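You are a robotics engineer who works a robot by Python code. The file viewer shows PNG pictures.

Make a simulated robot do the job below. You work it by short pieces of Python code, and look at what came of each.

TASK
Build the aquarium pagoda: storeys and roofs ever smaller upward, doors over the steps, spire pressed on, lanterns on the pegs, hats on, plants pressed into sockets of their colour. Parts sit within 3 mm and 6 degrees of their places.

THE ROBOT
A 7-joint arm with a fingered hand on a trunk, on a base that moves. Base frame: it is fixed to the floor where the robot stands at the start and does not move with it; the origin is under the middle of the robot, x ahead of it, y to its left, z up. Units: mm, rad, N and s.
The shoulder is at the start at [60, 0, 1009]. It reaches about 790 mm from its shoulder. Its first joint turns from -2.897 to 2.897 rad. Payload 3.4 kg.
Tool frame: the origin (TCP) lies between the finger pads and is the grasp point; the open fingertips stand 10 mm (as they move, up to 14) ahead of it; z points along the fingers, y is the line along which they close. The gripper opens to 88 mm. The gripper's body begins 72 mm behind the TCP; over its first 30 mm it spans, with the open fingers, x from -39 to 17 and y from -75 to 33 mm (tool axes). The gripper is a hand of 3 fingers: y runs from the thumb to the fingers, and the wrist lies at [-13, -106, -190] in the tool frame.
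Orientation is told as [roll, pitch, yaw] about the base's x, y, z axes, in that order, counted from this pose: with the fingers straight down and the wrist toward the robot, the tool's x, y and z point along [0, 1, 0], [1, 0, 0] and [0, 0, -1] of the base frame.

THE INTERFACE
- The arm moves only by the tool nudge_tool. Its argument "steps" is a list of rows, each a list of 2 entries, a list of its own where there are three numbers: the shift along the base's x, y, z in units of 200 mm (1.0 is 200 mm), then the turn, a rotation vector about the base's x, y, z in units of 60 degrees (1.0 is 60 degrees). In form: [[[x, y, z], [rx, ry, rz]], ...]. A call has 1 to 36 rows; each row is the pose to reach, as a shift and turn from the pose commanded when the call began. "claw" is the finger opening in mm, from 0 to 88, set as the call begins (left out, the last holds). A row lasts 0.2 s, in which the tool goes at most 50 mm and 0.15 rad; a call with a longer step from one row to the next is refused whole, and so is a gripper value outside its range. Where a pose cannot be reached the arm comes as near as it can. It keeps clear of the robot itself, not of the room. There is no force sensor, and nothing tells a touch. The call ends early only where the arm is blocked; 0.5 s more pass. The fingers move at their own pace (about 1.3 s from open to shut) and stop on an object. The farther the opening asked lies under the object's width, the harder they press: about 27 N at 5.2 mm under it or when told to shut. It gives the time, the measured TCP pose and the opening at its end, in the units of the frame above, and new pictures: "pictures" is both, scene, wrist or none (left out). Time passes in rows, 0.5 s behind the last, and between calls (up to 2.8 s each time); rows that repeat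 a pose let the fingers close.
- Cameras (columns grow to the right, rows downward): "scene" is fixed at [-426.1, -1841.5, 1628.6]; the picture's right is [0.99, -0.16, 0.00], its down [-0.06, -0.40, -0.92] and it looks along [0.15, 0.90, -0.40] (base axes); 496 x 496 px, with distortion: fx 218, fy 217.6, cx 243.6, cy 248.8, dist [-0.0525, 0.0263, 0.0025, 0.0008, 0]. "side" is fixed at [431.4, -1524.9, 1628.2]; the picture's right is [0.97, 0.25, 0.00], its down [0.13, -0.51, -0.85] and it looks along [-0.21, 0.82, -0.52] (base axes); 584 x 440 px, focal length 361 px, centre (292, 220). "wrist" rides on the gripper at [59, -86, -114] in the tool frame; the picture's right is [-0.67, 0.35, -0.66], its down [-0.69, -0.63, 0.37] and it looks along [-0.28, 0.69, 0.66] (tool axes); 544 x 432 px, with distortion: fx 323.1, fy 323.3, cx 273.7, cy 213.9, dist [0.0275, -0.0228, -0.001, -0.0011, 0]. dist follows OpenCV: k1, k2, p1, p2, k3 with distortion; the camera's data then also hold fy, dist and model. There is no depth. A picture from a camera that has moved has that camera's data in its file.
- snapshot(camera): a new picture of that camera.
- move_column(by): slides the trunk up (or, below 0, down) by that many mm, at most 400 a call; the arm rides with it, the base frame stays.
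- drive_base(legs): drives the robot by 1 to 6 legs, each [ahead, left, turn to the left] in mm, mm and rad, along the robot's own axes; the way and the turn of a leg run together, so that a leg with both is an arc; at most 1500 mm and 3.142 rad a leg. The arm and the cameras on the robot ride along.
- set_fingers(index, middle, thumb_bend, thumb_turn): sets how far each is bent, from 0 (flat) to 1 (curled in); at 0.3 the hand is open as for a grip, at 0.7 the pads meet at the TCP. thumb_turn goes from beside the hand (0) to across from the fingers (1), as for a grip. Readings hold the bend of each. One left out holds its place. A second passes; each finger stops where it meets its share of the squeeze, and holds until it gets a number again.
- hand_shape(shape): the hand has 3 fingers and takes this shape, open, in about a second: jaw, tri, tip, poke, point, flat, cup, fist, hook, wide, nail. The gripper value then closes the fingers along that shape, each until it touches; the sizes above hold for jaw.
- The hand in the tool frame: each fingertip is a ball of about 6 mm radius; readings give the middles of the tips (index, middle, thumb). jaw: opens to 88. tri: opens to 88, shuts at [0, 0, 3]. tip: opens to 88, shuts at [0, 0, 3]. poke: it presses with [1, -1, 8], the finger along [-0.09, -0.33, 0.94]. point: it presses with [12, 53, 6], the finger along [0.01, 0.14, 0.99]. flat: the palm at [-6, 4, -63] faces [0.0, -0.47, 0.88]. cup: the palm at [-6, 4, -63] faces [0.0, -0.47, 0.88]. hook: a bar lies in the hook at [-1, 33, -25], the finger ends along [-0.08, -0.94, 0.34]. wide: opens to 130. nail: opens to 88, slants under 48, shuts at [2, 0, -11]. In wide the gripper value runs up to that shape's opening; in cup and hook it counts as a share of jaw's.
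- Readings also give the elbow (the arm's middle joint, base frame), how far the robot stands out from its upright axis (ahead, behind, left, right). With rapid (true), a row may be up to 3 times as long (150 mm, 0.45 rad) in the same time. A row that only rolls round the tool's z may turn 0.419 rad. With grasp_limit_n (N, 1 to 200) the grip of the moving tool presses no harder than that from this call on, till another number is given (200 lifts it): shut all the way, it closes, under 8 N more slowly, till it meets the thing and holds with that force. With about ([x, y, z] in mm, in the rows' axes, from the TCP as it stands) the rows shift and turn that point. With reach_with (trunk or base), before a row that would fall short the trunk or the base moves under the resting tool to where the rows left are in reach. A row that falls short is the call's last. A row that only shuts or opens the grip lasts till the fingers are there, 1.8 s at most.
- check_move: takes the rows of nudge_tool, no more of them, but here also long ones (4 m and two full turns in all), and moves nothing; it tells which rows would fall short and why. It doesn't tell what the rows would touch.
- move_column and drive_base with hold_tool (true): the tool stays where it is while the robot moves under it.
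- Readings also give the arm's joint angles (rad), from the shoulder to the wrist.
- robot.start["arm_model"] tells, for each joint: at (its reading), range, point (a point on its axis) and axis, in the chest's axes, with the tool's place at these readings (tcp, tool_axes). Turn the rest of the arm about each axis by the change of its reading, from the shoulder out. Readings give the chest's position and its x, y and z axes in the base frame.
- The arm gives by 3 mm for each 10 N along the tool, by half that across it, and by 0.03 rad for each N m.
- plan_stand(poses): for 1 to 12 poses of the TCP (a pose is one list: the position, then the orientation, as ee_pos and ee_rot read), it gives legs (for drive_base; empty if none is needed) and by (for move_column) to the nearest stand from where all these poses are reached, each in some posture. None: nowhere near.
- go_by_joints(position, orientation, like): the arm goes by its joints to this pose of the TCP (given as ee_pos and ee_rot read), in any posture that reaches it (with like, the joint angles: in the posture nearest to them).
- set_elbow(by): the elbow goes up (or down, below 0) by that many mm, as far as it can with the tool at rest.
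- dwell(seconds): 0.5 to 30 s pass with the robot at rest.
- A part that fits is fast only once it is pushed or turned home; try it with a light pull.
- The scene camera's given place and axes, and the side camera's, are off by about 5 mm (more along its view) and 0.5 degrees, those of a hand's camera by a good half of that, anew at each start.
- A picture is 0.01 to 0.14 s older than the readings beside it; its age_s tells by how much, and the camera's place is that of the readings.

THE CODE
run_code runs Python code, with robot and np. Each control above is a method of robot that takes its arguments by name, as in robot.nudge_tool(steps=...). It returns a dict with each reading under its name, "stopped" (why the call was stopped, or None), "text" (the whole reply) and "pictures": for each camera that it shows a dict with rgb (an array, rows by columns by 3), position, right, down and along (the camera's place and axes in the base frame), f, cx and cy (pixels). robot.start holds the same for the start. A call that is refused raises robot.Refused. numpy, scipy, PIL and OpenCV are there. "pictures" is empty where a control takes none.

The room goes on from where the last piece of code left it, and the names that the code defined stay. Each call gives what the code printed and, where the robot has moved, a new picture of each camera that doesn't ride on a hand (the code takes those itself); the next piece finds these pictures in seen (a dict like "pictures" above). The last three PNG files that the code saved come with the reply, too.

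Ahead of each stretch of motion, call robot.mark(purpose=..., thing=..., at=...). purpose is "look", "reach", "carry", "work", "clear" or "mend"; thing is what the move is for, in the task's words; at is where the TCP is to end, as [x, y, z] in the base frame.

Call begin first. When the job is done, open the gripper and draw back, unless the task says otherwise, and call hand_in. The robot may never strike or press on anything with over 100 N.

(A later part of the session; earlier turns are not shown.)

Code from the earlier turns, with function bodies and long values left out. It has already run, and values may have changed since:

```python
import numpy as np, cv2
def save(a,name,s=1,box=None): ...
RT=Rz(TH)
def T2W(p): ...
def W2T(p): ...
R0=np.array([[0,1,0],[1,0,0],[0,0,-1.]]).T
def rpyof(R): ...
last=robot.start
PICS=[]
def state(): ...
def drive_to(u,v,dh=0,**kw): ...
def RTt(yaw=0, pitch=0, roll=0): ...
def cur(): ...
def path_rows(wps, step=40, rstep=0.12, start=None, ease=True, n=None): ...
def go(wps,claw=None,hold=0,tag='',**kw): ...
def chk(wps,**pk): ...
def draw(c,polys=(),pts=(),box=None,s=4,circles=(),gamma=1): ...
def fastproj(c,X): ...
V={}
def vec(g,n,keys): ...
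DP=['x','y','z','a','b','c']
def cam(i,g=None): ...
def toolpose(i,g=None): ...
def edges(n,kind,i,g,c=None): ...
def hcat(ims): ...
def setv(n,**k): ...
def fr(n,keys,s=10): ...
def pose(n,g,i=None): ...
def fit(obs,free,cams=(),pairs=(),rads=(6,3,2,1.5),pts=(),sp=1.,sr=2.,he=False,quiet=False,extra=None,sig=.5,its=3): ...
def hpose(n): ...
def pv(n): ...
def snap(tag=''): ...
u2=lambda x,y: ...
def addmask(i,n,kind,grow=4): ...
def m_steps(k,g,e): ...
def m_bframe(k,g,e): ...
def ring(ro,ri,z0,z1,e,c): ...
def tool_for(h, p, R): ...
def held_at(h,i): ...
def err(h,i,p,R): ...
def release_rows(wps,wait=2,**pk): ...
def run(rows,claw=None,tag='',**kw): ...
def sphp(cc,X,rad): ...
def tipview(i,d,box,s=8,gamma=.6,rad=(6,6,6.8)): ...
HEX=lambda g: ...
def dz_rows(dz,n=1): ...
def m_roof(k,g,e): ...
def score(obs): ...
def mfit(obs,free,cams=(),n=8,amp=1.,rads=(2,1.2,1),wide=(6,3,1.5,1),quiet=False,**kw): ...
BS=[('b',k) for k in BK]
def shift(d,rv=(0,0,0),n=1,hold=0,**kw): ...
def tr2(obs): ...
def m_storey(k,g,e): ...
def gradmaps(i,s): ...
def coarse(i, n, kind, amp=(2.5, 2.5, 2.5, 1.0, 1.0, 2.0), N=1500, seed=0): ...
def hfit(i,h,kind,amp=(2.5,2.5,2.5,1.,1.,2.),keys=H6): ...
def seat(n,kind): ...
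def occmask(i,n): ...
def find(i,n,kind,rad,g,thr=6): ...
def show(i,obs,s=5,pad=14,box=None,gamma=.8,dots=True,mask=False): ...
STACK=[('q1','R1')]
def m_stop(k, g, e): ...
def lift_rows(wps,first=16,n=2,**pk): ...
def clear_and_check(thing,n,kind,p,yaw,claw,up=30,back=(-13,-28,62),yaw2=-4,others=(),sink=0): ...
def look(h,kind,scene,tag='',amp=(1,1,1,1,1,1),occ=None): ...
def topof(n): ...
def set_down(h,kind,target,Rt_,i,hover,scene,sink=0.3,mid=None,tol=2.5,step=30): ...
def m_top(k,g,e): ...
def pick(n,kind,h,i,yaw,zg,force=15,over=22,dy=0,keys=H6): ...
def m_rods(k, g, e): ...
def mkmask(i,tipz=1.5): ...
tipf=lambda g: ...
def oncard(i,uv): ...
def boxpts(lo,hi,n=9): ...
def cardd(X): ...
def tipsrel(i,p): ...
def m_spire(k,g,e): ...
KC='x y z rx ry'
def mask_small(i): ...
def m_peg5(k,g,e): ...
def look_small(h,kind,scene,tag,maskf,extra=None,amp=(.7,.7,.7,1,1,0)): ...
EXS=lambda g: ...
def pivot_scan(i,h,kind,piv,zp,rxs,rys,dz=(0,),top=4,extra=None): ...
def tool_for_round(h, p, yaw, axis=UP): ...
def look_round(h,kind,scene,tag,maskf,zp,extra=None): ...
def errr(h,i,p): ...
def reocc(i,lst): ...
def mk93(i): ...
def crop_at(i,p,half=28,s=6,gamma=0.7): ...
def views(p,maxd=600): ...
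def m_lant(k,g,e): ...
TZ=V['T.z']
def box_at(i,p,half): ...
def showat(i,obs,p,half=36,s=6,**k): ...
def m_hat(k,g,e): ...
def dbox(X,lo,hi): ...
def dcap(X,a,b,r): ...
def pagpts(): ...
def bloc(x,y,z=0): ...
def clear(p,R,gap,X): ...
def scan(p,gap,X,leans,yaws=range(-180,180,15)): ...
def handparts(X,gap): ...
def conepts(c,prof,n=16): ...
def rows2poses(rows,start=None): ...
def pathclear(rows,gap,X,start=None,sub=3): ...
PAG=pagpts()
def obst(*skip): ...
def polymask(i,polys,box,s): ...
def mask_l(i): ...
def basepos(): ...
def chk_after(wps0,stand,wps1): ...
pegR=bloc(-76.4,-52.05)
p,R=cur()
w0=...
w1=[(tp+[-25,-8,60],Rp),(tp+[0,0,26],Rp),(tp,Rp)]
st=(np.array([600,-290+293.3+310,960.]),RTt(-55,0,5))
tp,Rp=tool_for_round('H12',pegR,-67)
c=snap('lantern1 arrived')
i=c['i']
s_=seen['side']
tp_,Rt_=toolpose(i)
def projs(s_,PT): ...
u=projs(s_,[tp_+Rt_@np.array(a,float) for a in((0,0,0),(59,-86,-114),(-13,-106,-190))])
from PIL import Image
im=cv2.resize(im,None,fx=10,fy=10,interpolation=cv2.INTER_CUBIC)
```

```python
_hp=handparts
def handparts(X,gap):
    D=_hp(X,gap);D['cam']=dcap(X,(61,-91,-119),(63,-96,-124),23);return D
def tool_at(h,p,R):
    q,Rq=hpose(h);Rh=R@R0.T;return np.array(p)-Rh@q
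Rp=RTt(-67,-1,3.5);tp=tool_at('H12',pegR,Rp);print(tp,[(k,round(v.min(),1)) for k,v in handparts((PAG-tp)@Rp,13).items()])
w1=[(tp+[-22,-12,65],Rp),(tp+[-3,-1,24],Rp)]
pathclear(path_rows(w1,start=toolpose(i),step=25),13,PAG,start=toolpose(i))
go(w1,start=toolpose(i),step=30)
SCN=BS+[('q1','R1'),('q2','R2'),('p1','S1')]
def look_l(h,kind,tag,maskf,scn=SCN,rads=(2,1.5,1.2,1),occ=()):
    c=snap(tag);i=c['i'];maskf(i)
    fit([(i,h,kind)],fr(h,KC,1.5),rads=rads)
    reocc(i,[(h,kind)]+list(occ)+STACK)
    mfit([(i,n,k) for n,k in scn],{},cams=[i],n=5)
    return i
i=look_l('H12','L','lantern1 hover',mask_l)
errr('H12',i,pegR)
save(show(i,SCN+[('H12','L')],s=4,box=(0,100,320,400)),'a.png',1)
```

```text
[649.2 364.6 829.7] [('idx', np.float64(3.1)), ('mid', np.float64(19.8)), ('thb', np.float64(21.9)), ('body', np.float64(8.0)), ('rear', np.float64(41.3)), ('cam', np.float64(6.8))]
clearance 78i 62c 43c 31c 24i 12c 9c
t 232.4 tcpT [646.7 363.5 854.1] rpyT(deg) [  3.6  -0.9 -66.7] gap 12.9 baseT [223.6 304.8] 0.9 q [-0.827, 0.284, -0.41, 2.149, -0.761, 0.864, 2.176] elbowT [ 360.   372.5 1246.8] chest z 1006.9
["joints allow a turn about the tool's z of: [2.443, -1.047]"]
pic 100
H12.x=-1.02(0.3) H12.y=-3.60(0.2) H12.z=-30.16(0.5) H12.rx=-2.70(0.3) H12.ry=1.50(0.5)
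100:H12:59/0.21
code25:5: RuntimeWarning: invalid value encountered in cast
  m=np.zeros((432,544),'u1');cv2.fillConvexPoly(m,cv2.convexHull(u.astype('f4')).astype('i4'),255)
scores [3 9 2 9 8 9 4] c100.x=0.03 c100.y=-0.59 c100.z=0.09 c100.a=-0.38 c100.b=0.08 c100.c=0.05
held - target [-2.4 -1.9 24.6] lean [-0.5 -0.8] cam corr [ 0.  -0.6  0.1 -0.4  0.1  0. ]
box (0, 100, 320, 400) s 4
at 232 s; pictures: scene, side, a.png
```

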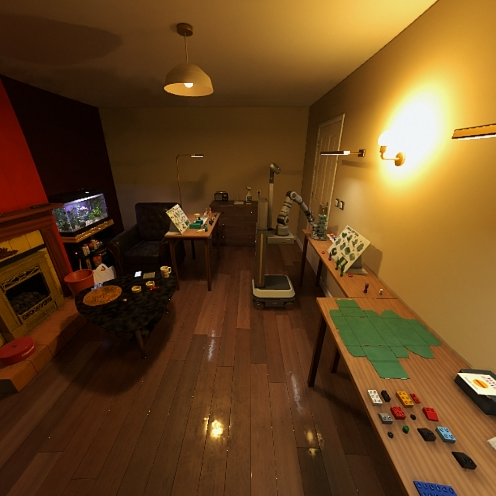

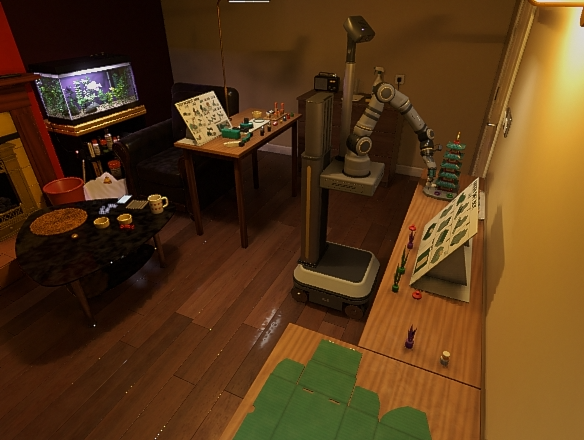

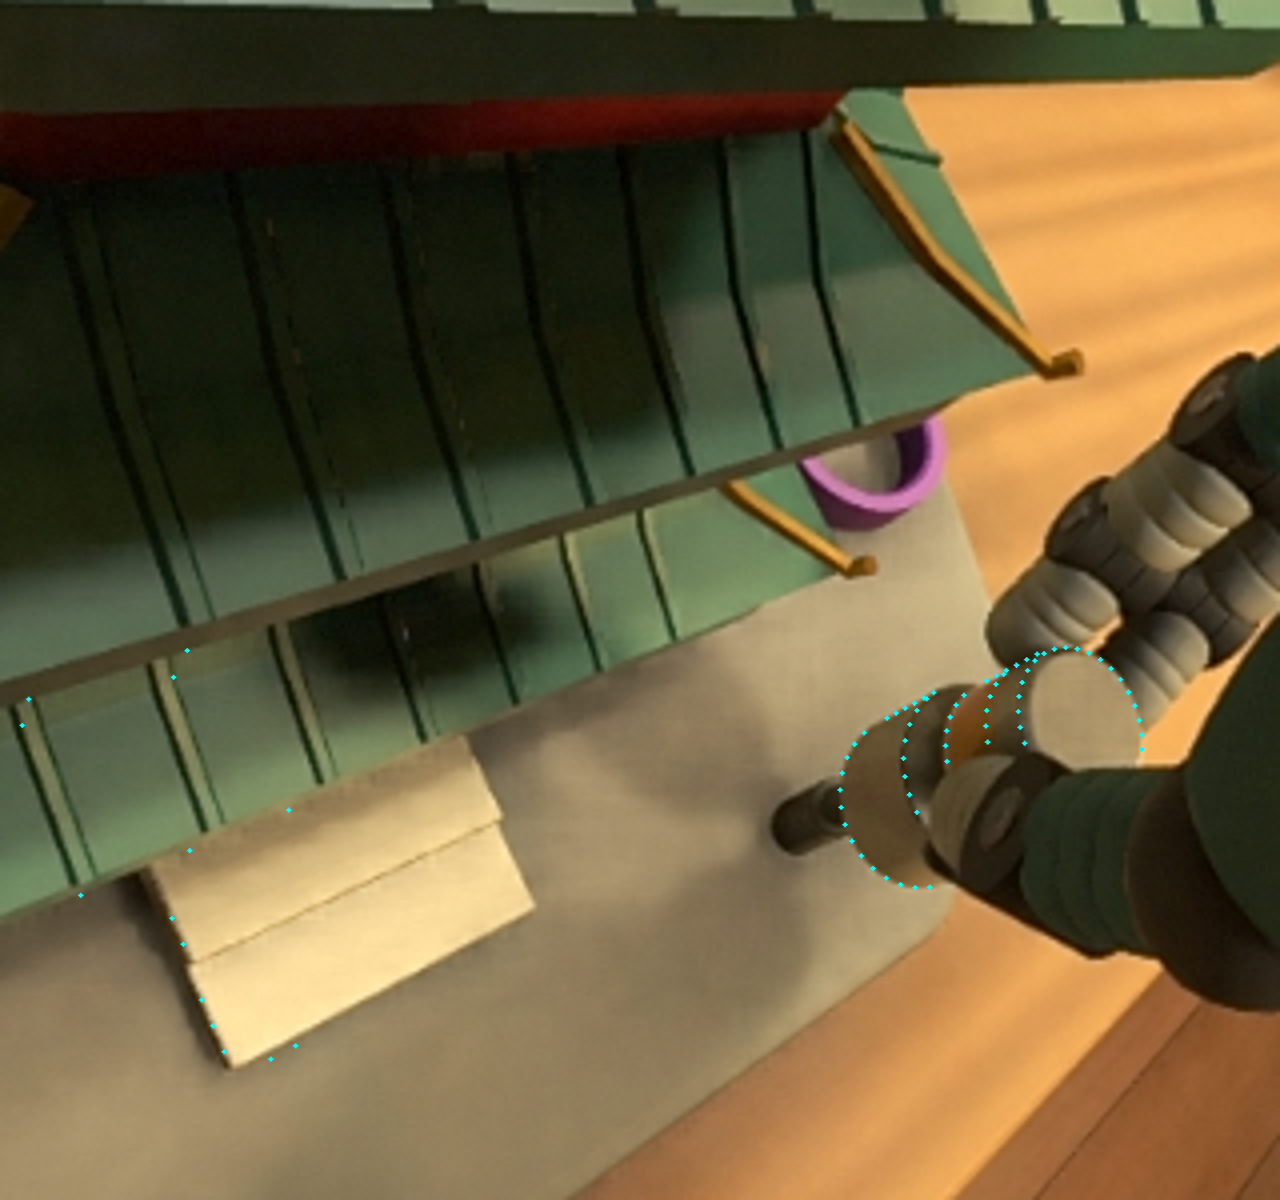

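```python
def addmask2(i,n,kind,grow=4):
    c=cam(i);P,T,vis=edges(n,kind,i,V,c)
    tp,Rt=toolpose(i);cp=tp+Rt@np.array([59,-86,-114]);al=Rt@np.array([-0.28,0.69,0.66])
    d=P-cp;ok=(d@al)/np.linalg.norm(d,axis=1)>0.5
    m=np.zeros((432,544),'u1')
    if ok.sum()>3:
        u=fastproj(c,P[ok]);cv2.fillConvexPoly(m,cv2.convexHull(u.astype('f4')).astype('i4'),255)
    PICS[i].setdefault('occ',{})[n]=cv2.dilate(m,np.ones((2*grow+1,)*2,'u1'))
def reocc(i,lst,grow=4):
    PICS[i]['occ']={}
    for n,k in lst: addmask2(i,n,k,grow)
reocc(i,[('H12','L')]+STACK)
mfit([(i,n,k) for n,k in SCN],{},cams=[i],n=5)
errr('H12',i,pegR)
save(show(i,SCN+[('H12','L')],s=4,box=(0,100,320,400)),'a.png',1)
```

```text
scores [50 55 25 45 57 64 24] c100.x=-0.73 c100.y=-0.47 c100.z=-0.23 c100.a=-1.00 c100.b=0.80 c100.c=-0.89
held - target [-3.3 -1.9 24.4] lean [-0.5 -0.8] cam corr [-0.7 -0.5 -0.2 -1.   0.8 -0.9]
box (0, 100, 320, 400) s 4
at 232 s; pictures: a.png
```

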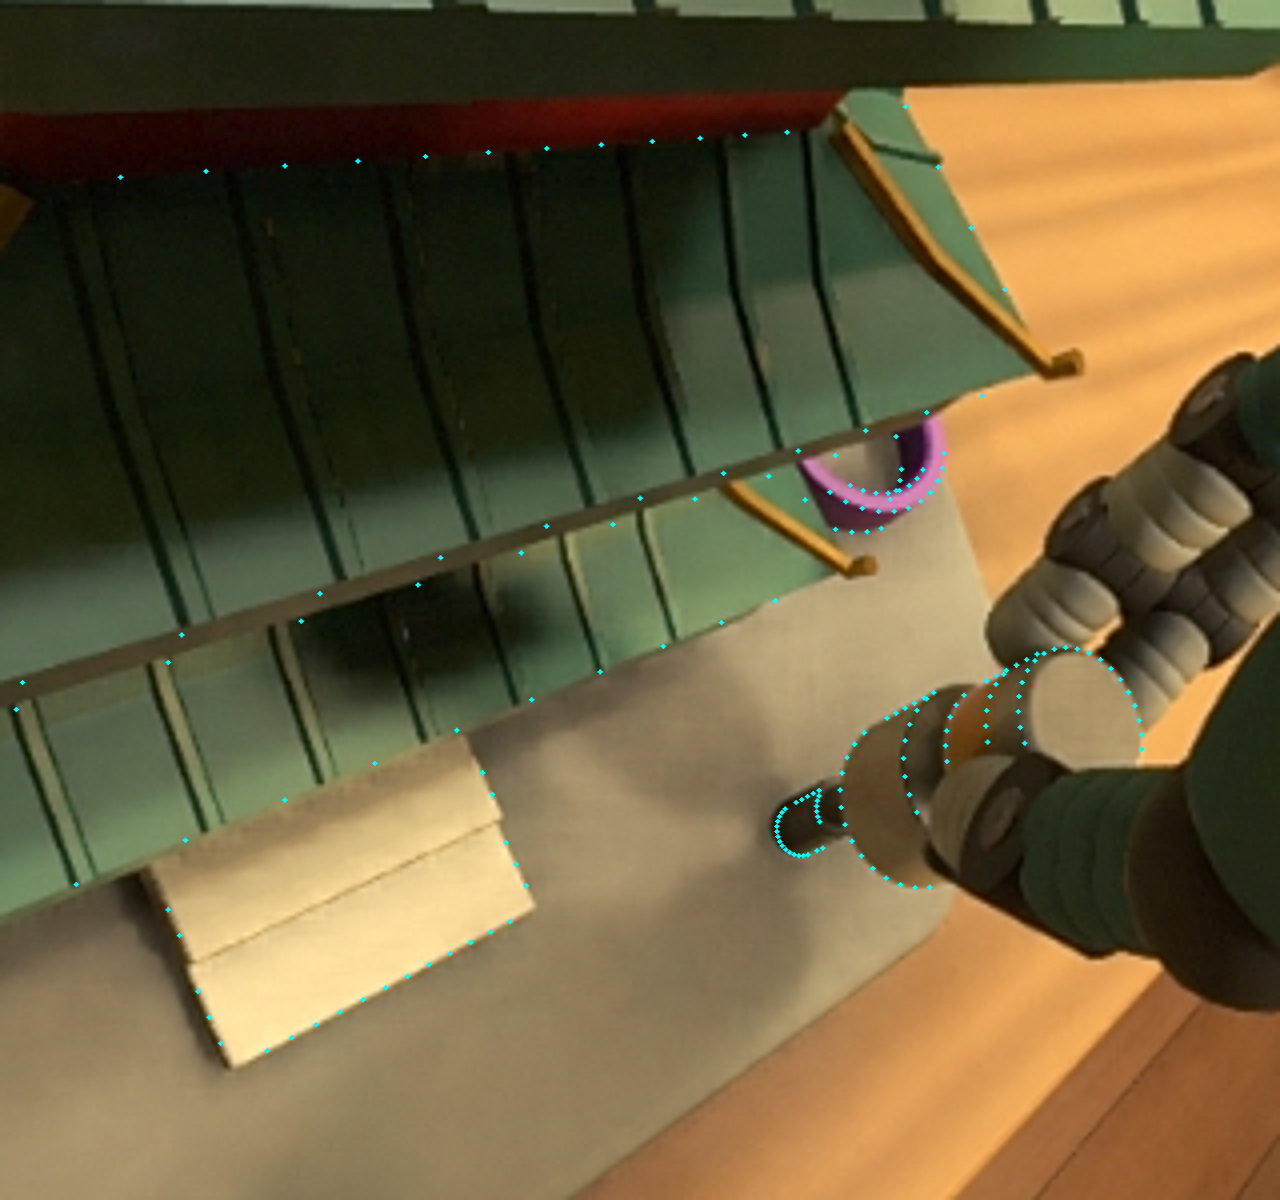

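```python
q,_=held_at('H12',i)
shift(pegR+[0,0,13]-q,n=2)
i=look_l('H12','L','lantern1 over peg',mask_l)
errr('H12',i,pegR)
tp_,Rt_=toolpose(i);print([(k,round(v.min(),1)) for k,v in handparts((PAG-tp_)@Rt_,13).items()])
save(show(i,SCN+[('H12','L')],s=5,box=(90,150,320,370)),'a.png',1)
```

```text
t 233.3 tcpT [649.4 364.9 843.9] rpyT(deg) [  3.6  -0.9 -66.7] gap 13.4 baseT [223.5 304.9] 0.9 q [-0.822, 0.33, -0.407, 2.135, -0.757, 0.836, 2.194] elbowT [ 367.5  381.9 1240. ] chest z 1006.9
pic 101
H12.x=-0.92(0.3) H12.y=-3.10(0.2) H12.z=-29.39(0.6) H12.rx=-3.11(0.3) H12.ry=0.22(0.5)
101:H12:52/0.18
scores [42 63 41 47 55 64 19] c101.x=0.34 c101.y=-0.35 c101.z=-0.29 c101.a=-3.24 c101.b=-3.95 c101.c=-1.40
held - target [ 0.9  0.7 13.6] lean [-0.8  0.6] cam corr [ 0.3 -0.3 -0.3 -3.2 -4.  -1.4]
[('idx', np.float64(4.1)), ('mid', np.float64(17.7)), ('thb', np.float64(21.2)), ('body', np.float64(13.8)), ('rear', np.float64(40.7)), ('cam', np.float64(10.1))]
box (90, 150, 320, 370) s 5
at 233 s; pictures: scene, side, a.png
```

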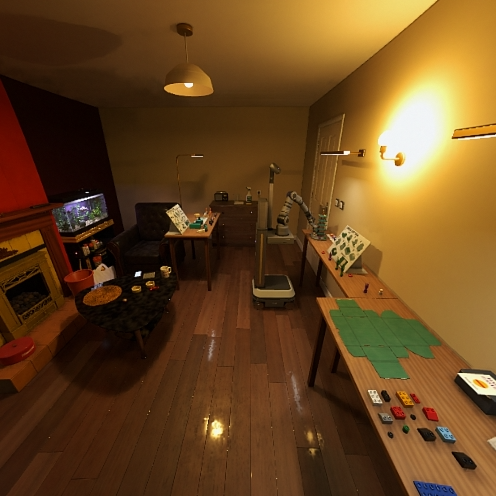

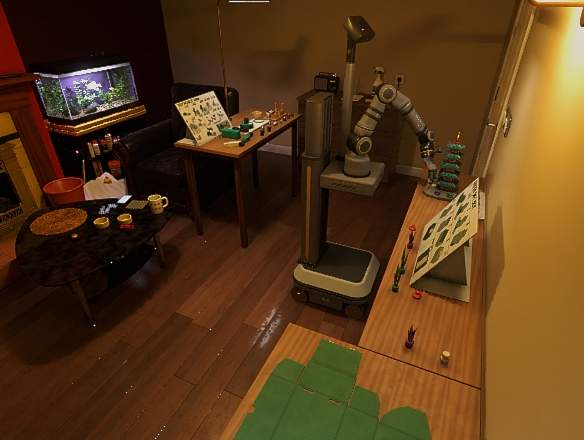

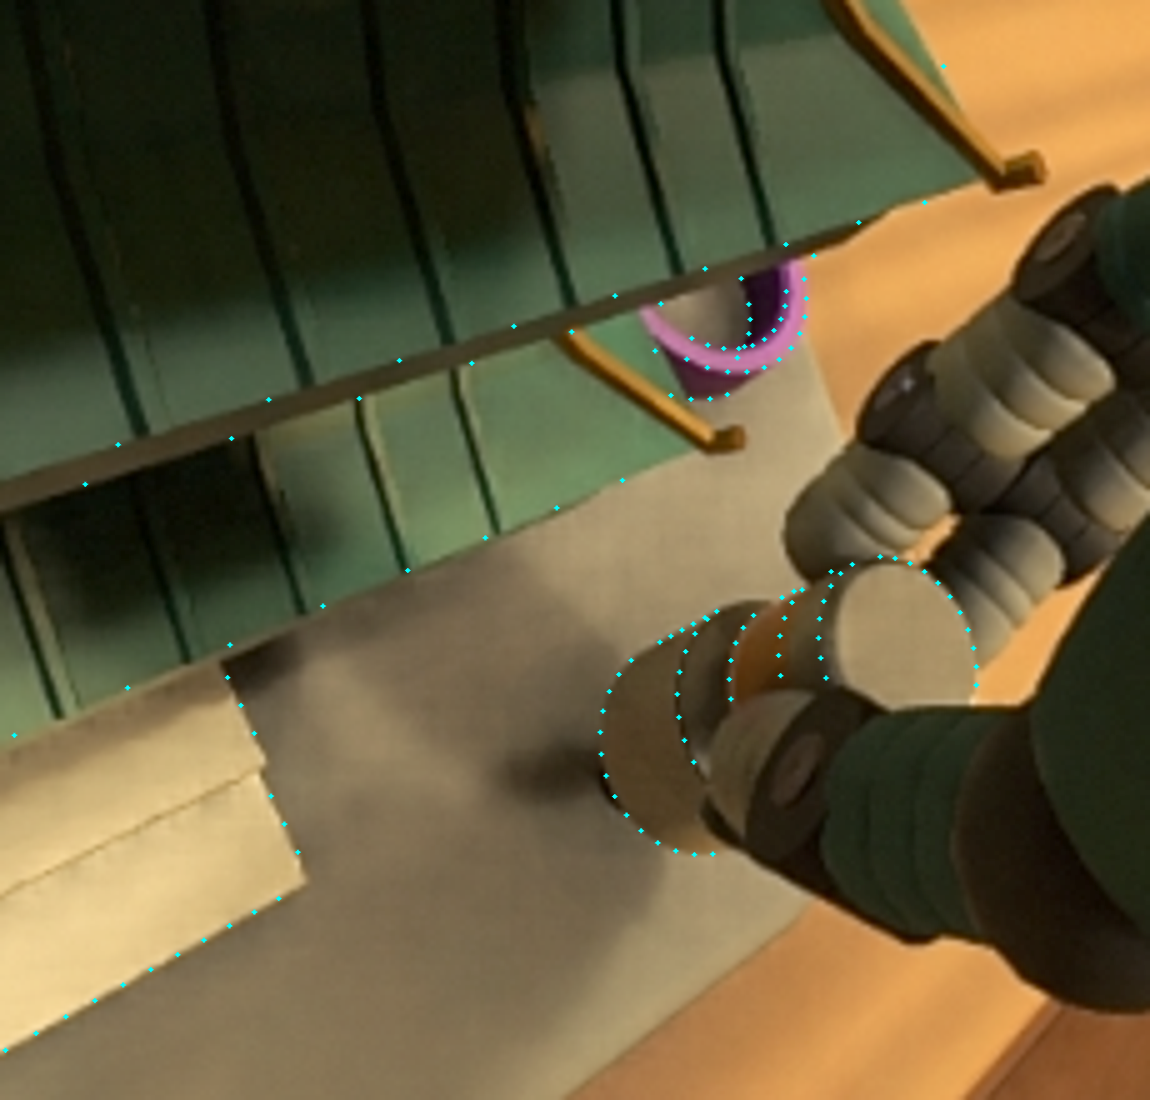

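```python
rows=[[(RT@np.array(d)/200).tolist(),[0,0,0]] for d in((-.7,-.5,-1),(-.7,-.5,-4),(-.7,-.5,-7))]
r=run(rows);print(r['fingertips'])
i=look_l('H12','L','lantern1 half',mask_l)
errr('H12',i,pegR)
tp_,Rt_=toolpose(i);print([(k,round(v.min(),1)) for k,v in handparts((PAG-tp_)@Rt_,13).items()])
save(show(i,SCN+[('H12','L')],s=5,box=(90,150,320,370)),'a.png',1)
```

```text
t 234.2 tcpT [649.5 364.9 834.4] rpyT(deg) [  3.6  -0.9 -66.7] gap 13.4 baseT [223.5 304.9] 0.9 q [-0.824, 0.349, -0.407, 2.143, -0.764, 0.813, 2.213] elbowT [ 371.7  387.9 1239.5] chest z 1006.9
[[4.7, 11.7, 3.3], [-9.2, 12.3, 2.6], [0.4, -13.3, 2.3]]
pic 102
H12.x=-0.39(0.3) H12.y=-2.49(0.2) H12.z=-30.29(0.5) H12.rx=-0.67(0.3) H12.ry=0.76(0.4)
102:H12:59/0.22
scores [37 63 42 42 60 63 21] c102.x=-1.19 c102.y=-1.16 c102.z=1.05 c102.a=0.49 c102.b=-5.68 c102.c=-0.88
held - target [0.3 0.1 5.7] lean [-2.9 -1. ] cam corr [-1.2 -1.2  1.   0.5 -5.7 -0.9]
[('idx', np.float64(4.9)), ('mid', np.float64(19.5)), ('thb', np.float64(22.3)), ('body', np.float64(11.5)), ('rear', np.float64(42.4)), ('cam', np.float64(11.6))]
box (90, 150, 320, 370) s 5
at 234 s; pictures: scene, side, a.png
```

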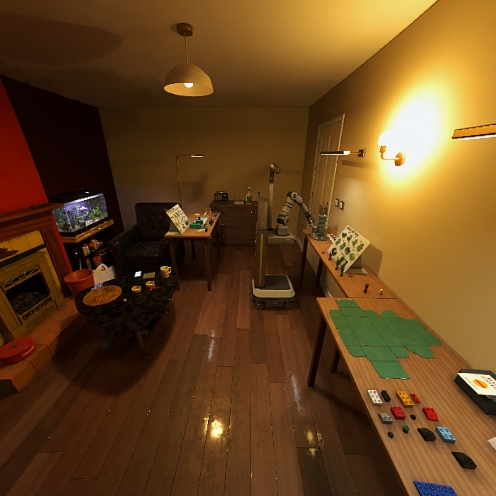

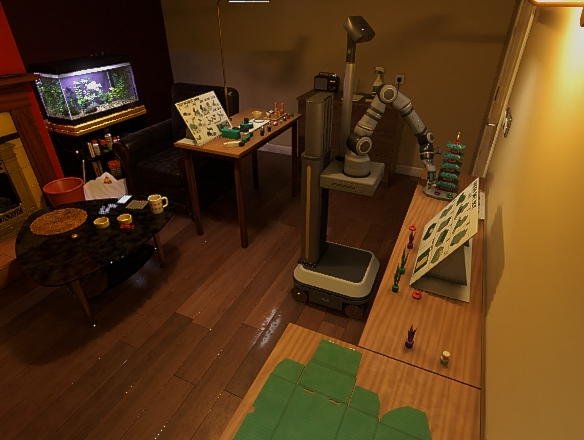

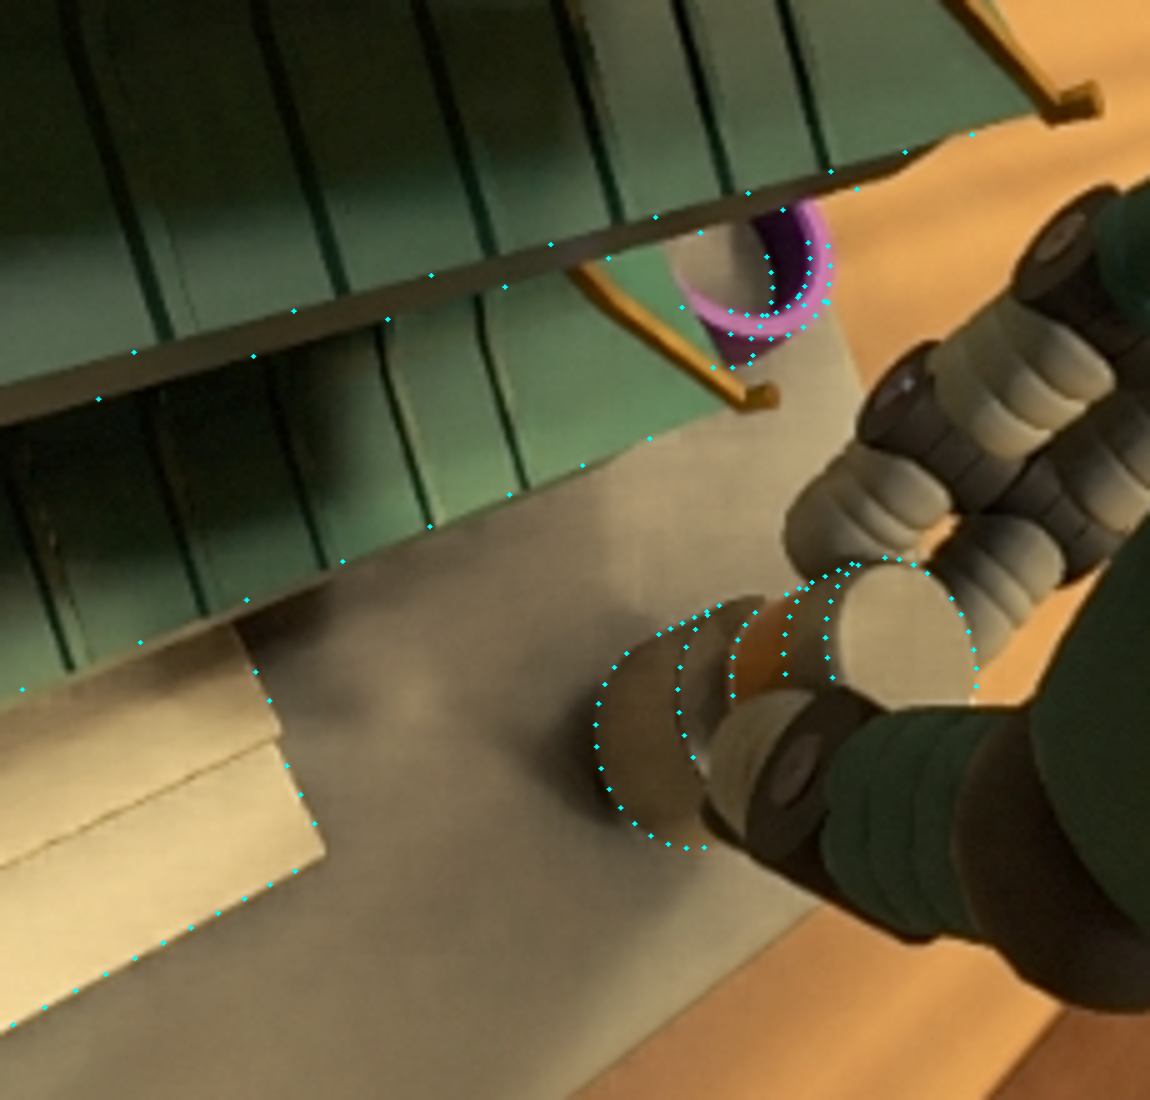

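```python
rows=[[(RT@np.array(d)/200).tolist(),[0,0,0]] for d in((.7,.2,-2.5),(.8,.3,-5),(.8,.3,-7))]
r=run(rows);print(r['fingertips'])
i=look_l('H12','L','lantern1 down',mask_l)
errr('H12',i,pegR)
tp_,Rt_=toolpose(i);print([(k,round(v.min(),1)) for k,v in handparts((PAG-tp_)@Rt_,13).items()])
save(show(i,SCN+[('H12','L')],s=5,box=(90,150,320,370)),'a.png',1)
```

```text
t 235.1 tcpT [649.6 365.1 829.9] rpyT(deg) [  3.6  -0.9 -66.7] gap 13.4 baseT [223.5 304.9] 0.9 q [-0.822, 0.368, -0.407, 2.14, -0.766, 0.801, 2.225] elbowT [ 375.5  387.5 1237.2] chest z 1006.9
[[4.7, 11.7, 3.3], [-9.2, 12.3, 2.6], [0.4, -13.3, 2.3]]
pic 103
H12.x=-0.35(0.3) H12.y=-3.29(0.2) H12.z=-30.44(0.5) H12.rx=-1.78(0.3) H12.ry=1.21(0.4)
103:H12:55/0.18
scores [60 62 31 34 64 65 21] c103.x=0.28 c103.y=-1.50 c103.z=-1.02 c103.a=-2.64 c103.b=-2.81 c103.c=-2.46
held - target [ 0.4 -0.3 -0.8] lean [-1.6 -0.8] cam corr [ 0.3 -1.5 -1.  -2.6 -2.8 -2.5]
[('idx', np.float64(3.1)), ('mid', np.float64(19.8)), ('thb', np.float64(21.9)), ('body', np.float64(8.0)), ('rear', np.float64(41.6)), ('cam', np.float64(6.9))]
box (90, 150, 320, 370) s 5
at 235 s; pictures: scene, side, a.png
```

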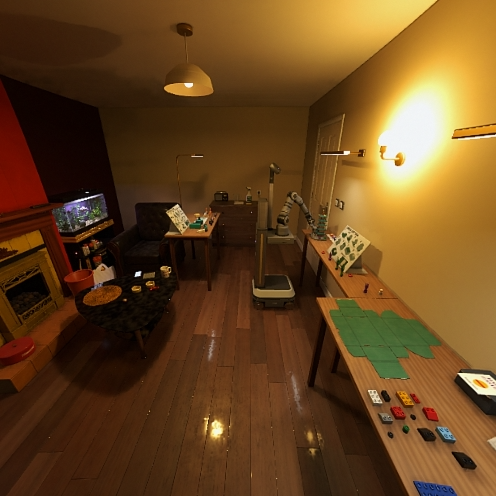

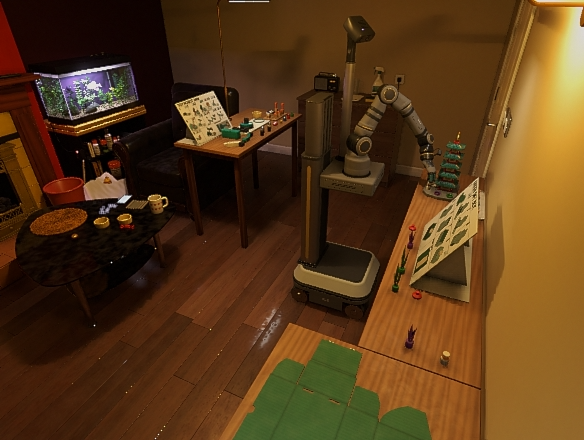

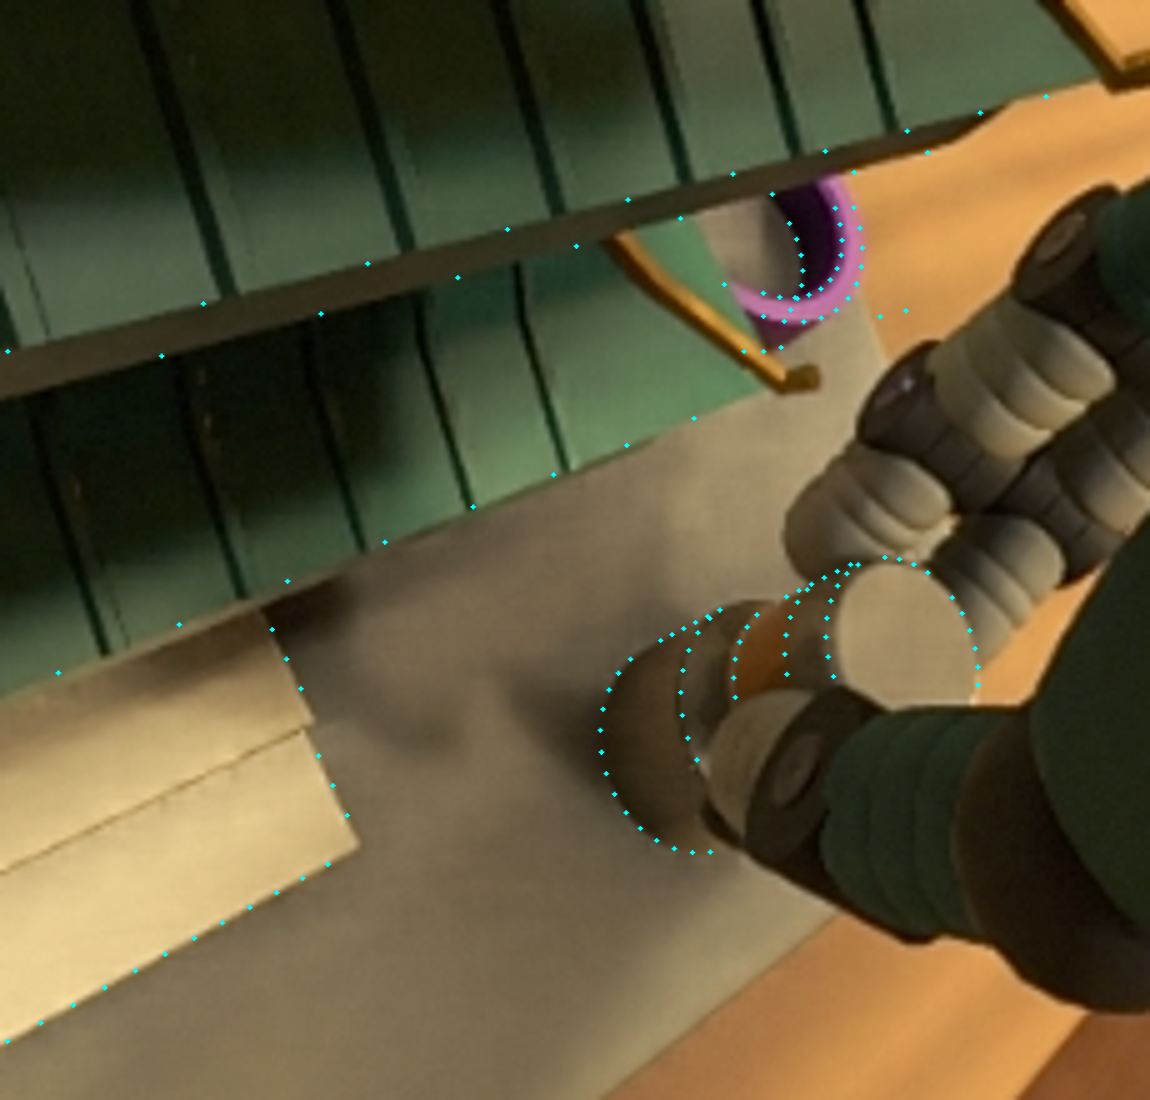

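```python
p,R=toolpose(i)
wp=[(p+[-1,0,20],R),(p+[-18,-10,55],RTt(-62,0,5)),(np.array([605,325,945.]),RTt(-52,0,5))]
rows=release_rows(wp,wait=2,start=(p,R),step=28)
pathclear(rows,30,PAG,start=(p,R))
LR=conepts(pegR,[(0,11),(15,11),(16,9.1),(34,9.1)]);pathclear(rows,30,LR,start=(p,R))
robot.mark(purpose='clear',thing='lantern',at=T2W(wp[-1][0]).tolist())
run(rows,claw=32)
c=snap('lantern1 placed');i=c['i'];mkmask(i)
setv('lR',x=pegR[0],y=pegR[1],z=pegR[2],yaw=0,rx=0,ry=0)
reocc(i,[('lR','L')]+STACK)
mfit([(i,n,k) for n,k in SCN+[('q3','R3')]],{},cams=[i],n=5)
fit([(i,'lR','L')],fr('lR',KC,1),rads=(2,1.2,1));print(pose('lR',V)[0]-pegR)
save(show(i,SCN+[('lR','L'),('q3','R3')],s=4,box=(0,130,260,380)),'a.png',1)
```

```text
clearance 7c 7c 8i 11c 23i 38i 54i 66i
clearance 4t 4t 4t 13t 36t 60t 85t 106t
t 238.9 tcpT [606.7 326.8 944. ] rpyT(deg) [  5.    0.6 -52. ] gap 30.4 baseT [223.5 304.9] 0.9 q [-0.803, -0.269, -0.433, 2.37, -0.901, 0.956, 1.84] elbowT [ 268.6  267.5 1266.8] chest z 1006.9
pic 104
scores [ 61 150 140 151 151 154  37] c104.x=-0.20 c104.y=-1.15 c104.z=-0.10 c104.a=-5.69 c104.b=-2.21 c104.c=-0.28
lR.x=647.99(0.2) lR.y=364.11(0.2) lR.z=799.45(0.7) lR.rx=0.42(0.2) lR.ry=-0.57(0.3)
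104:lR:106/0.19
[ 0.4  0.1 -0.1]
box (0, 130, 260, 380) s 4
at 239 s; pictures: scene, side, a.png
```

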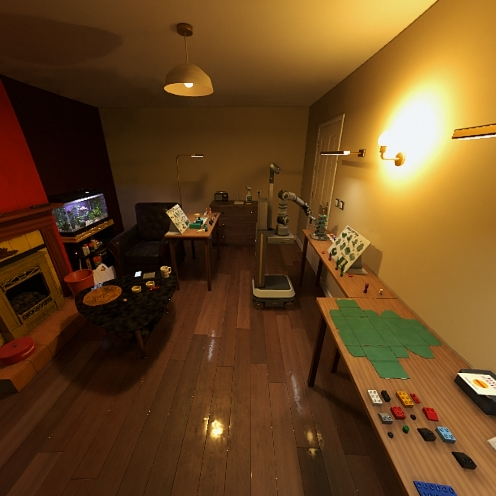

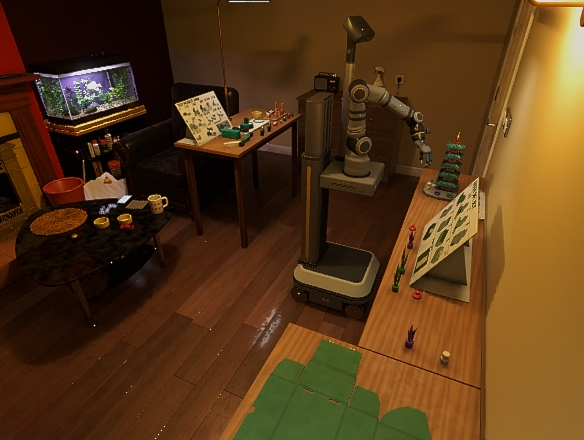

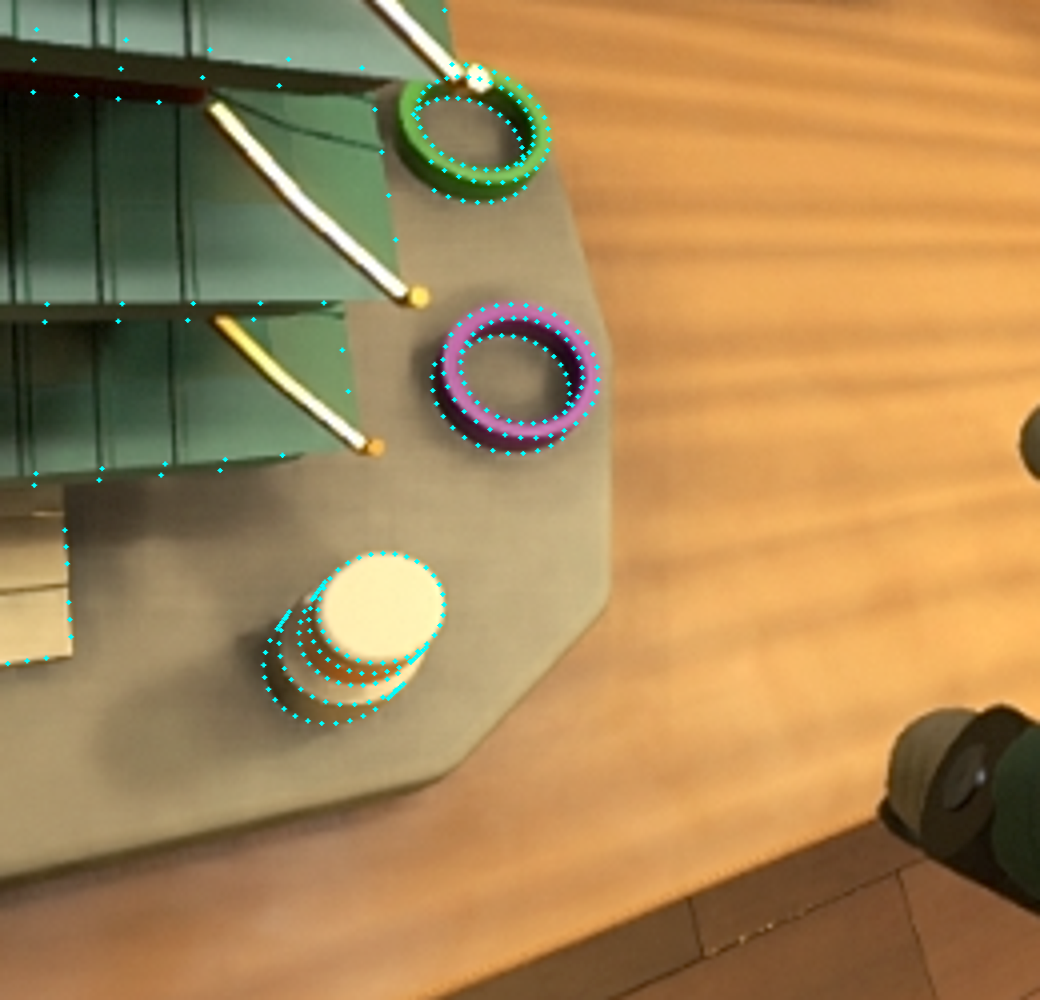

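```python
keepH={k:v for k,v in V.items() if k.startswith(('H11.','H12.'))}
for k in range(78,104):
    c=PICS[k];print(k,c.get('tag'),c['read'].get('time_s'),np.degrees(rpyof(toolpose(k)[1])).round(1),c['read']['fingertips'])
ks=[k for k in range(82,89)]
save(hcat([draw(PICS[k],box=(205,235,325,325),s=4,gamma=0.6) for k in ks[:4]]),'a.png',1)
save(hcat([draw(PICS[k],box=(205,235,325,325),s=4,gamma=0.6) for k in ks[4:]]),'b.png',1)
save(hcat([draw(PICS[k],box=(200,245,300,335),s=5,gamma=0.6) for k in (98,99,100,101)]),'c.png',1)
```

```text
78 q5 placed 184.9 [-0.  -0.1 -3.7] [[4.9, 24.6, 4.0], [-9.6, 24.4, 2.7], [-0.2, -25.3, 2.3]]
79 spire hover 188.0 [-0.3  0.   5. ] [[5.3, 23.8, 3.0], [-9.5, 23.4, 3.3], [0.0, -24.1, 1.8]]
80 spire around 189.2 [ 0.3 -0.1  5. ] [[5.3, 23.8, 3.0], [-9.5, 23.4, 3.3], [0.0, -24.1, 1.8]]
81 spire held 191.2 [ 0.2 -0.1  5. ] [[4.8, 2.9, 1.8], [-8.8, 4.5, 0.7], [-0.4, -4.2, -0.7]]
82 spire hover2 192.8 [-13.   -1.9  -4. ] [[4.9, 22.1, 2.8], [-9.8, 21.9, 2.9], [0.5, -23.0, 1.4]]
83 spire around2 193.9 [-13.1  -2.2  -4.1] [[4.9, 22.1, 2.8], [-9.8, 21.9, 2.9], [0.5, -23.0, 1.4]]
84 spire held2 195.2 [-12.9  -2.2  -4.1] [[4.7, 12.5, 2.4], [-10.0, 12.2, 3.2], [-0.8, -12.7, 1.9]]
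85 spire lifted 196.5 [-13.   -2.3  -4. ] [[4.7, 12.5, 2.4], [-10.4, 12.3, 2.9], [-0.8, -12.7, 1.9]]
86 spire approach 200.4 [-9.6 -2.8 -4.3] [[4.2, 11.3, 3.1], [-9.0, 12.4, 3.6], [-0.3, -13.9, 3.1]]
87 spire hover 201.7 [-7.7 -0.9 -3.7] [[5.6, 11.4, 3.9], [-9.1, 13.5, 2.8], [-0.3, -13.9, 3.1]]
88 spire half 203.1 [-2.9 -0.5 -3.8] [[4.6, 9.5, 3.4], [-10.7, 11.3, 2.7], [0.2, -13.4, 2.2]]
89 spire down 204.0 [-2.9 -0.5 -3.8] [[5.1, 11.0, 2.8], [-9.3, 12.3, 2.4], [-0.9, -14.2, 2.1]]
90 pre-press 204.0 [-2.9 -0.7 -3.8] [[5.1, 11.0, 2.8], [-9.3, 12.3, 2.4], [-0.9, -14.2, 2.1]]
91 spire free 206.1 [-3.  -0.6 -4. ] [[5.4, 19.3, 2.8], [-8.3, 19.6, 3.3], [0.0, -19.9, 2.8]]
92 spire regripped 207.5 [-2.8 -0.6 -4. ] [[4.8, 9.3, 1.8], [-10.2, 11.1, 3.2], [0.8, -10.0, 0.9]]
93 spire pressed 209.1 [-3.1 -0.9 -3.9] [[4.8, 9.3, 1.8], [-8.4, 11.5, 2.9], [0.4, -10.5, 1.7]]
94 spire done 212.7 [-0.2  0.3 -5.3] [[5.2, 23.1, 3.7], [-10.3, 24.1, 3.1], [0.2, -25.5, 2.7]]
95 to lantern 218.7 [  5.3   0.2 -15.6] [[5.2, 23.1, 3.7], [-10.3, 24.1, 3.1], [0.2, -25.5, 2.7]]
96 lantern1 hover 220.8 [ 5.1  0.1 -8.2] [[5.2, 23.1, 3.7], [-10.3, 24.1, 3.1], [0.2, -25.5, 2.7]]
97 lantern1 at 222.0 [ 5.1  0.1 -7.6] [[4.5, 20.0, 3.4], [-9.5, 20.5, 3.3], [0.1, -19.4, 3.4]]
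98 lantern1 gripped 223.6 [ 5.1  0.1 -7.6] [[6.4, 10.5, 2.7], [-8.6, 12.6, 3.3], [0.4, -13.3, 2.3]]
99 lantern1 arrived 230.7 [  5.   -0.2 -57.4] [[4.7, 11.7, 3.3], [-10.0, 13.2, 2.9], [0.4, -13.3, 2.3]]
100 lantern1 hover 232.4 [  3.5  -1.  -66.8] [[4.7, 11.7, 3.3], [-9.1, 12.7, 2.5], [0.4, -13.3, 2.3]]
101 lantern1 over peg 233.3 [  3.6  -1.1 -66.9] [[4.7, 11.7, 3.3], [-9.2, 12.3, 2.6], [0.4, -13.3, 2.3]]
102 lantern1 half 234.2 [  3.7  -1.  -66.8] [[4.7, 11.7, 3.3], [-9.2, 12.3, 2.6], [0.4, -13.3, 2.3]]
103 lantern1 down 235.1 [  3.5  -1.1 -66.9] [[4.7, 11.7, 3.3], [-9.2, 12.3, 2.6], [0.4, -13.3, 2.3]]
at 239 s; pictures: a.png, b.png
```

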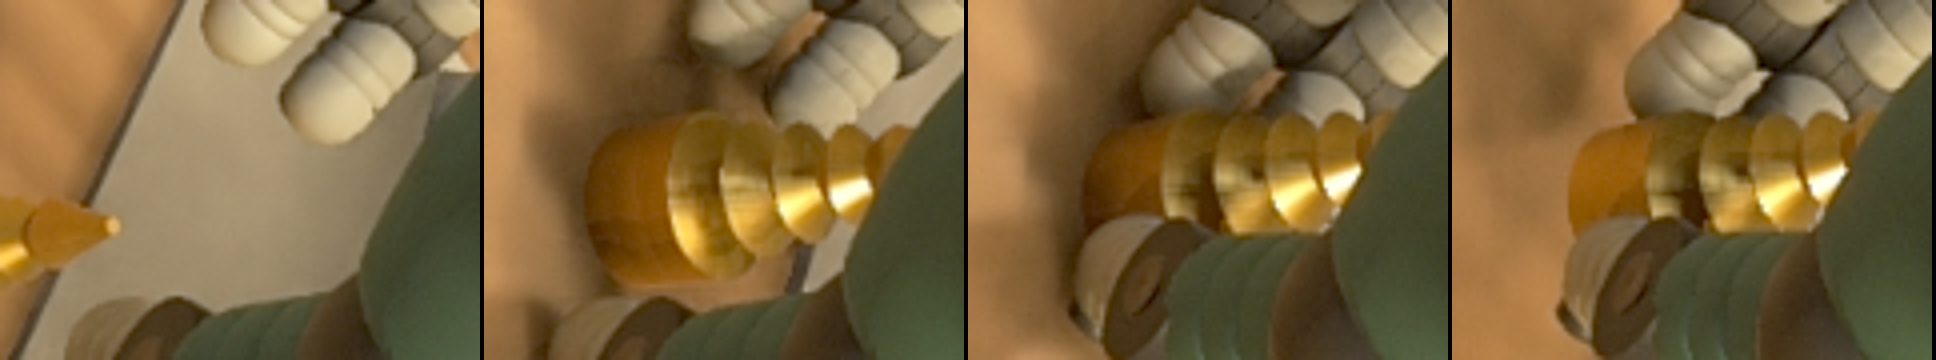

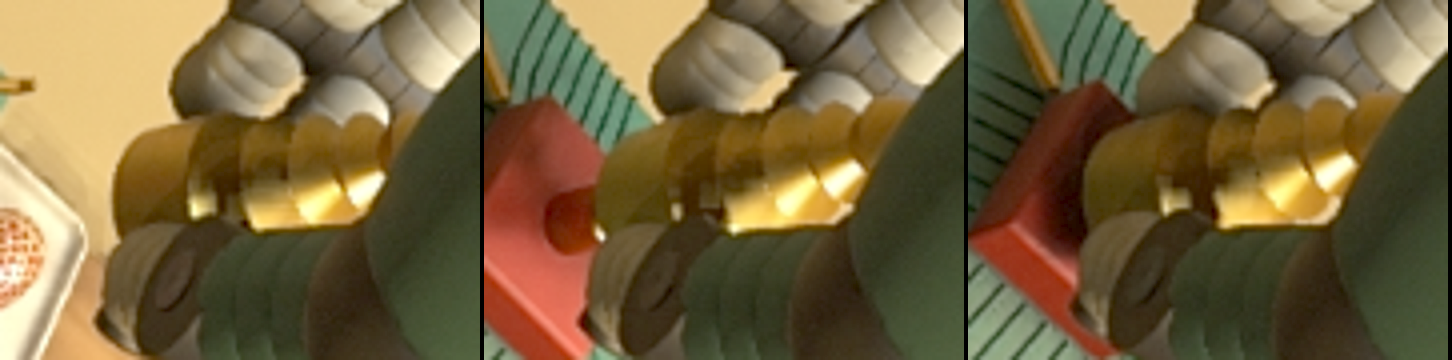

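```python
V.update(keepH)
pl=np.array([811.,-674,TZ]);setv('l2',x=811,y=-674,z=TZ,yaw=0)
Rl=RTt(-38,0,2)
tgt=pl+[0,0,27]-Rl@[-1,0,3]
robot.mark(purpose='reach',thing='lantern',at=T2W(tgt).tolist())
drive_to(230,-345);state()
c=snap('to lantern2');i0=c['i']
wp=[(np.array([690,-520,945.]),RTt(-45,0,4)),(np.array([785,-645,900.]),Rl),(tgt+[0,0,34],Rl)]
pathclear(path_rows(wp),32,obst());print(clear(tgt,Rl,32,obst()));chk(wp)
save(draw(c,s=2),'a.png',1)
```

```text
t 242.5 tcpT [ 609.5 -329.9  944.7] rpyT(deg) [  4.9   0.5 -53.1] gap 30.4 baseT [ 227.9 -344.1] -0.5 q [-0.803, -0.269, -0.433, 2.37, -0.901, 0.955, 1.84] elbowT [ 269.4 -383.2 1267.5] chest z 1006.6
pic 105
clearance 37i 39m 37m 37t 37t 55t 84m 69m 57t 51t 48t 50t
(np.float64(21.973656688798247), 'body')
every row is in reach
fingertips at the last pose, as now bent (base frame): [[699.0, -820.0, 841.0], [688.0, -830.0, 841.0], [666.0, -791.0, 841.0]]
at 243 s; pictures: scene, side, a.png
```

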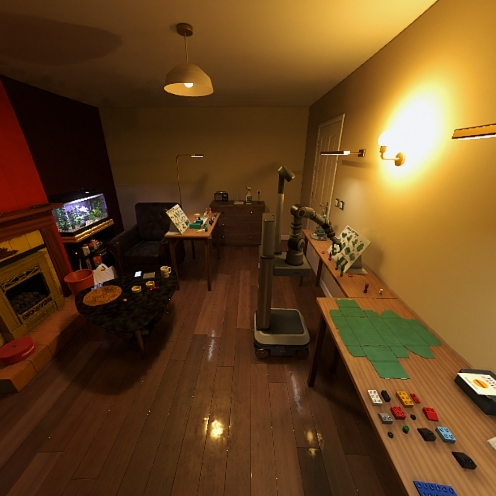

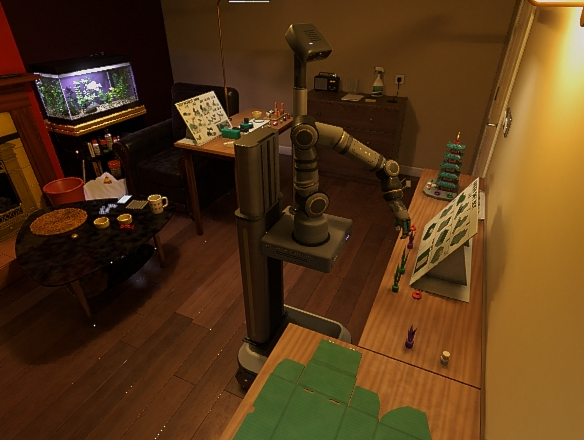

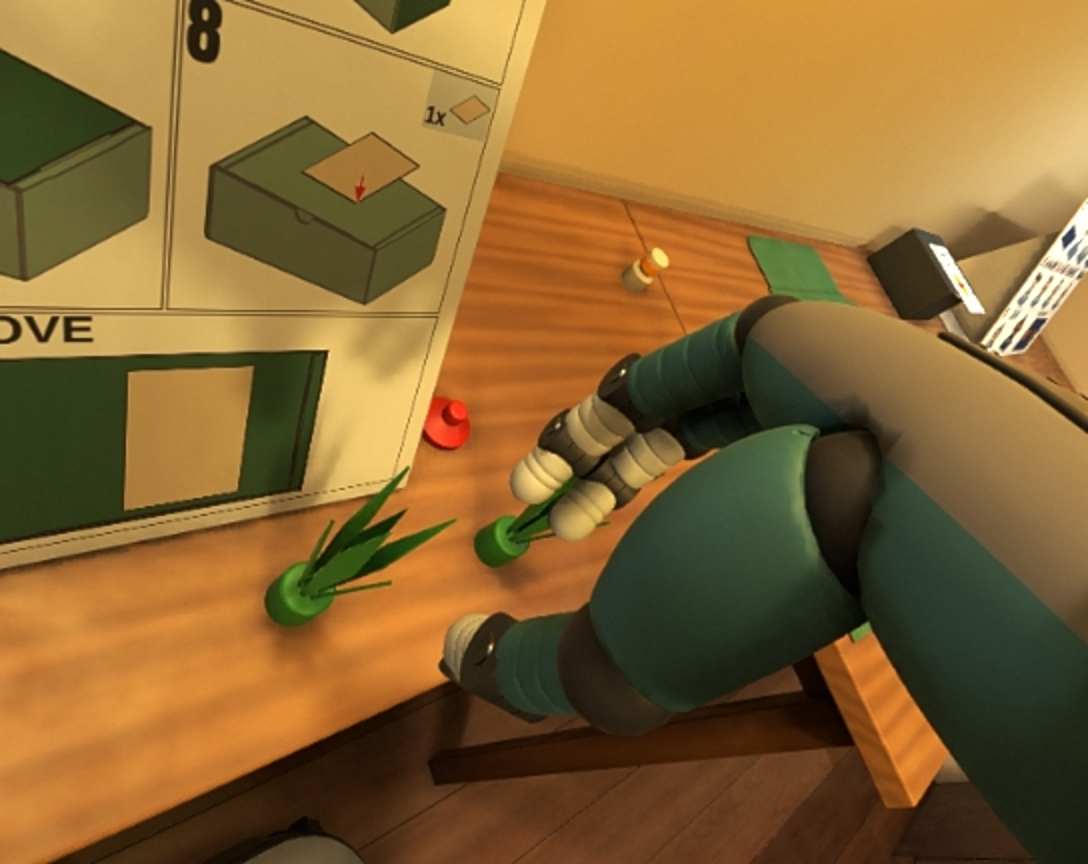

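```python
mkmask(i0);fit([(i0,'l2','L')],fr('l2','x y',5),rads=(4,2,1.2,1))
pl=pose('l2',V)[0];tgt=pl+[0,0,27]-Rl@[-1,0,3];wp[-1]=(tgt+[0,0,34],Rl)
go(wp)
c=snap('lantern2 hover');i=c['i'];mkmask(i)
fit([(i,'l2','L'),(i0,'l2','L')],fr('l2','x y',5),cams=[i,i0],rads=(5,3,2,1.2,1))
print(vec(V,'c%d'%i,DP));tipsrel(i,pose('l2',V)[0])
save(hcat([showat(i,[('l2','L')],pose('l2',V)[0]+[0,0,17],70,6)]),'a.png',1)
```

```text
l2.x=809.93(0.2) l2.y=-669.79(0.2)
105:l2:105/0.23
t 245.5 tcpT [ 809.7 -670.5  844.4] rpyT(deg) [  1.9   0.1 -37.9] gap 30.4 baseT [ 227.9 -343.9] -0.5 q [0.332, 0.897, -0.387, 1.199, 0.504, 0.473, -0.194] elbowT [ 491.  -429.1 1143.1] chest z 1006.4
["joints allow a turn about the tool's z of: [1.047, -1.047]"]
pic 106
l2.x=809.82(0.9) l2.y=-670.02(1.0)
106:l2:39/0.33 105:l2:105/0.22
[ 0.   0.1  0.4 -0.1  0.3  0. ]
tips rel. to the part (ahead,left,up) [[21.9, 6.0, 62.1], [21.5, -8.9, 61.5], [-21.8, -0.4, 62.2]] tcp [-0.1 -0.4 65. ]
box (137, 231, 277, 371) s 6
at 245 s; pictures: scene, side, a.png
```

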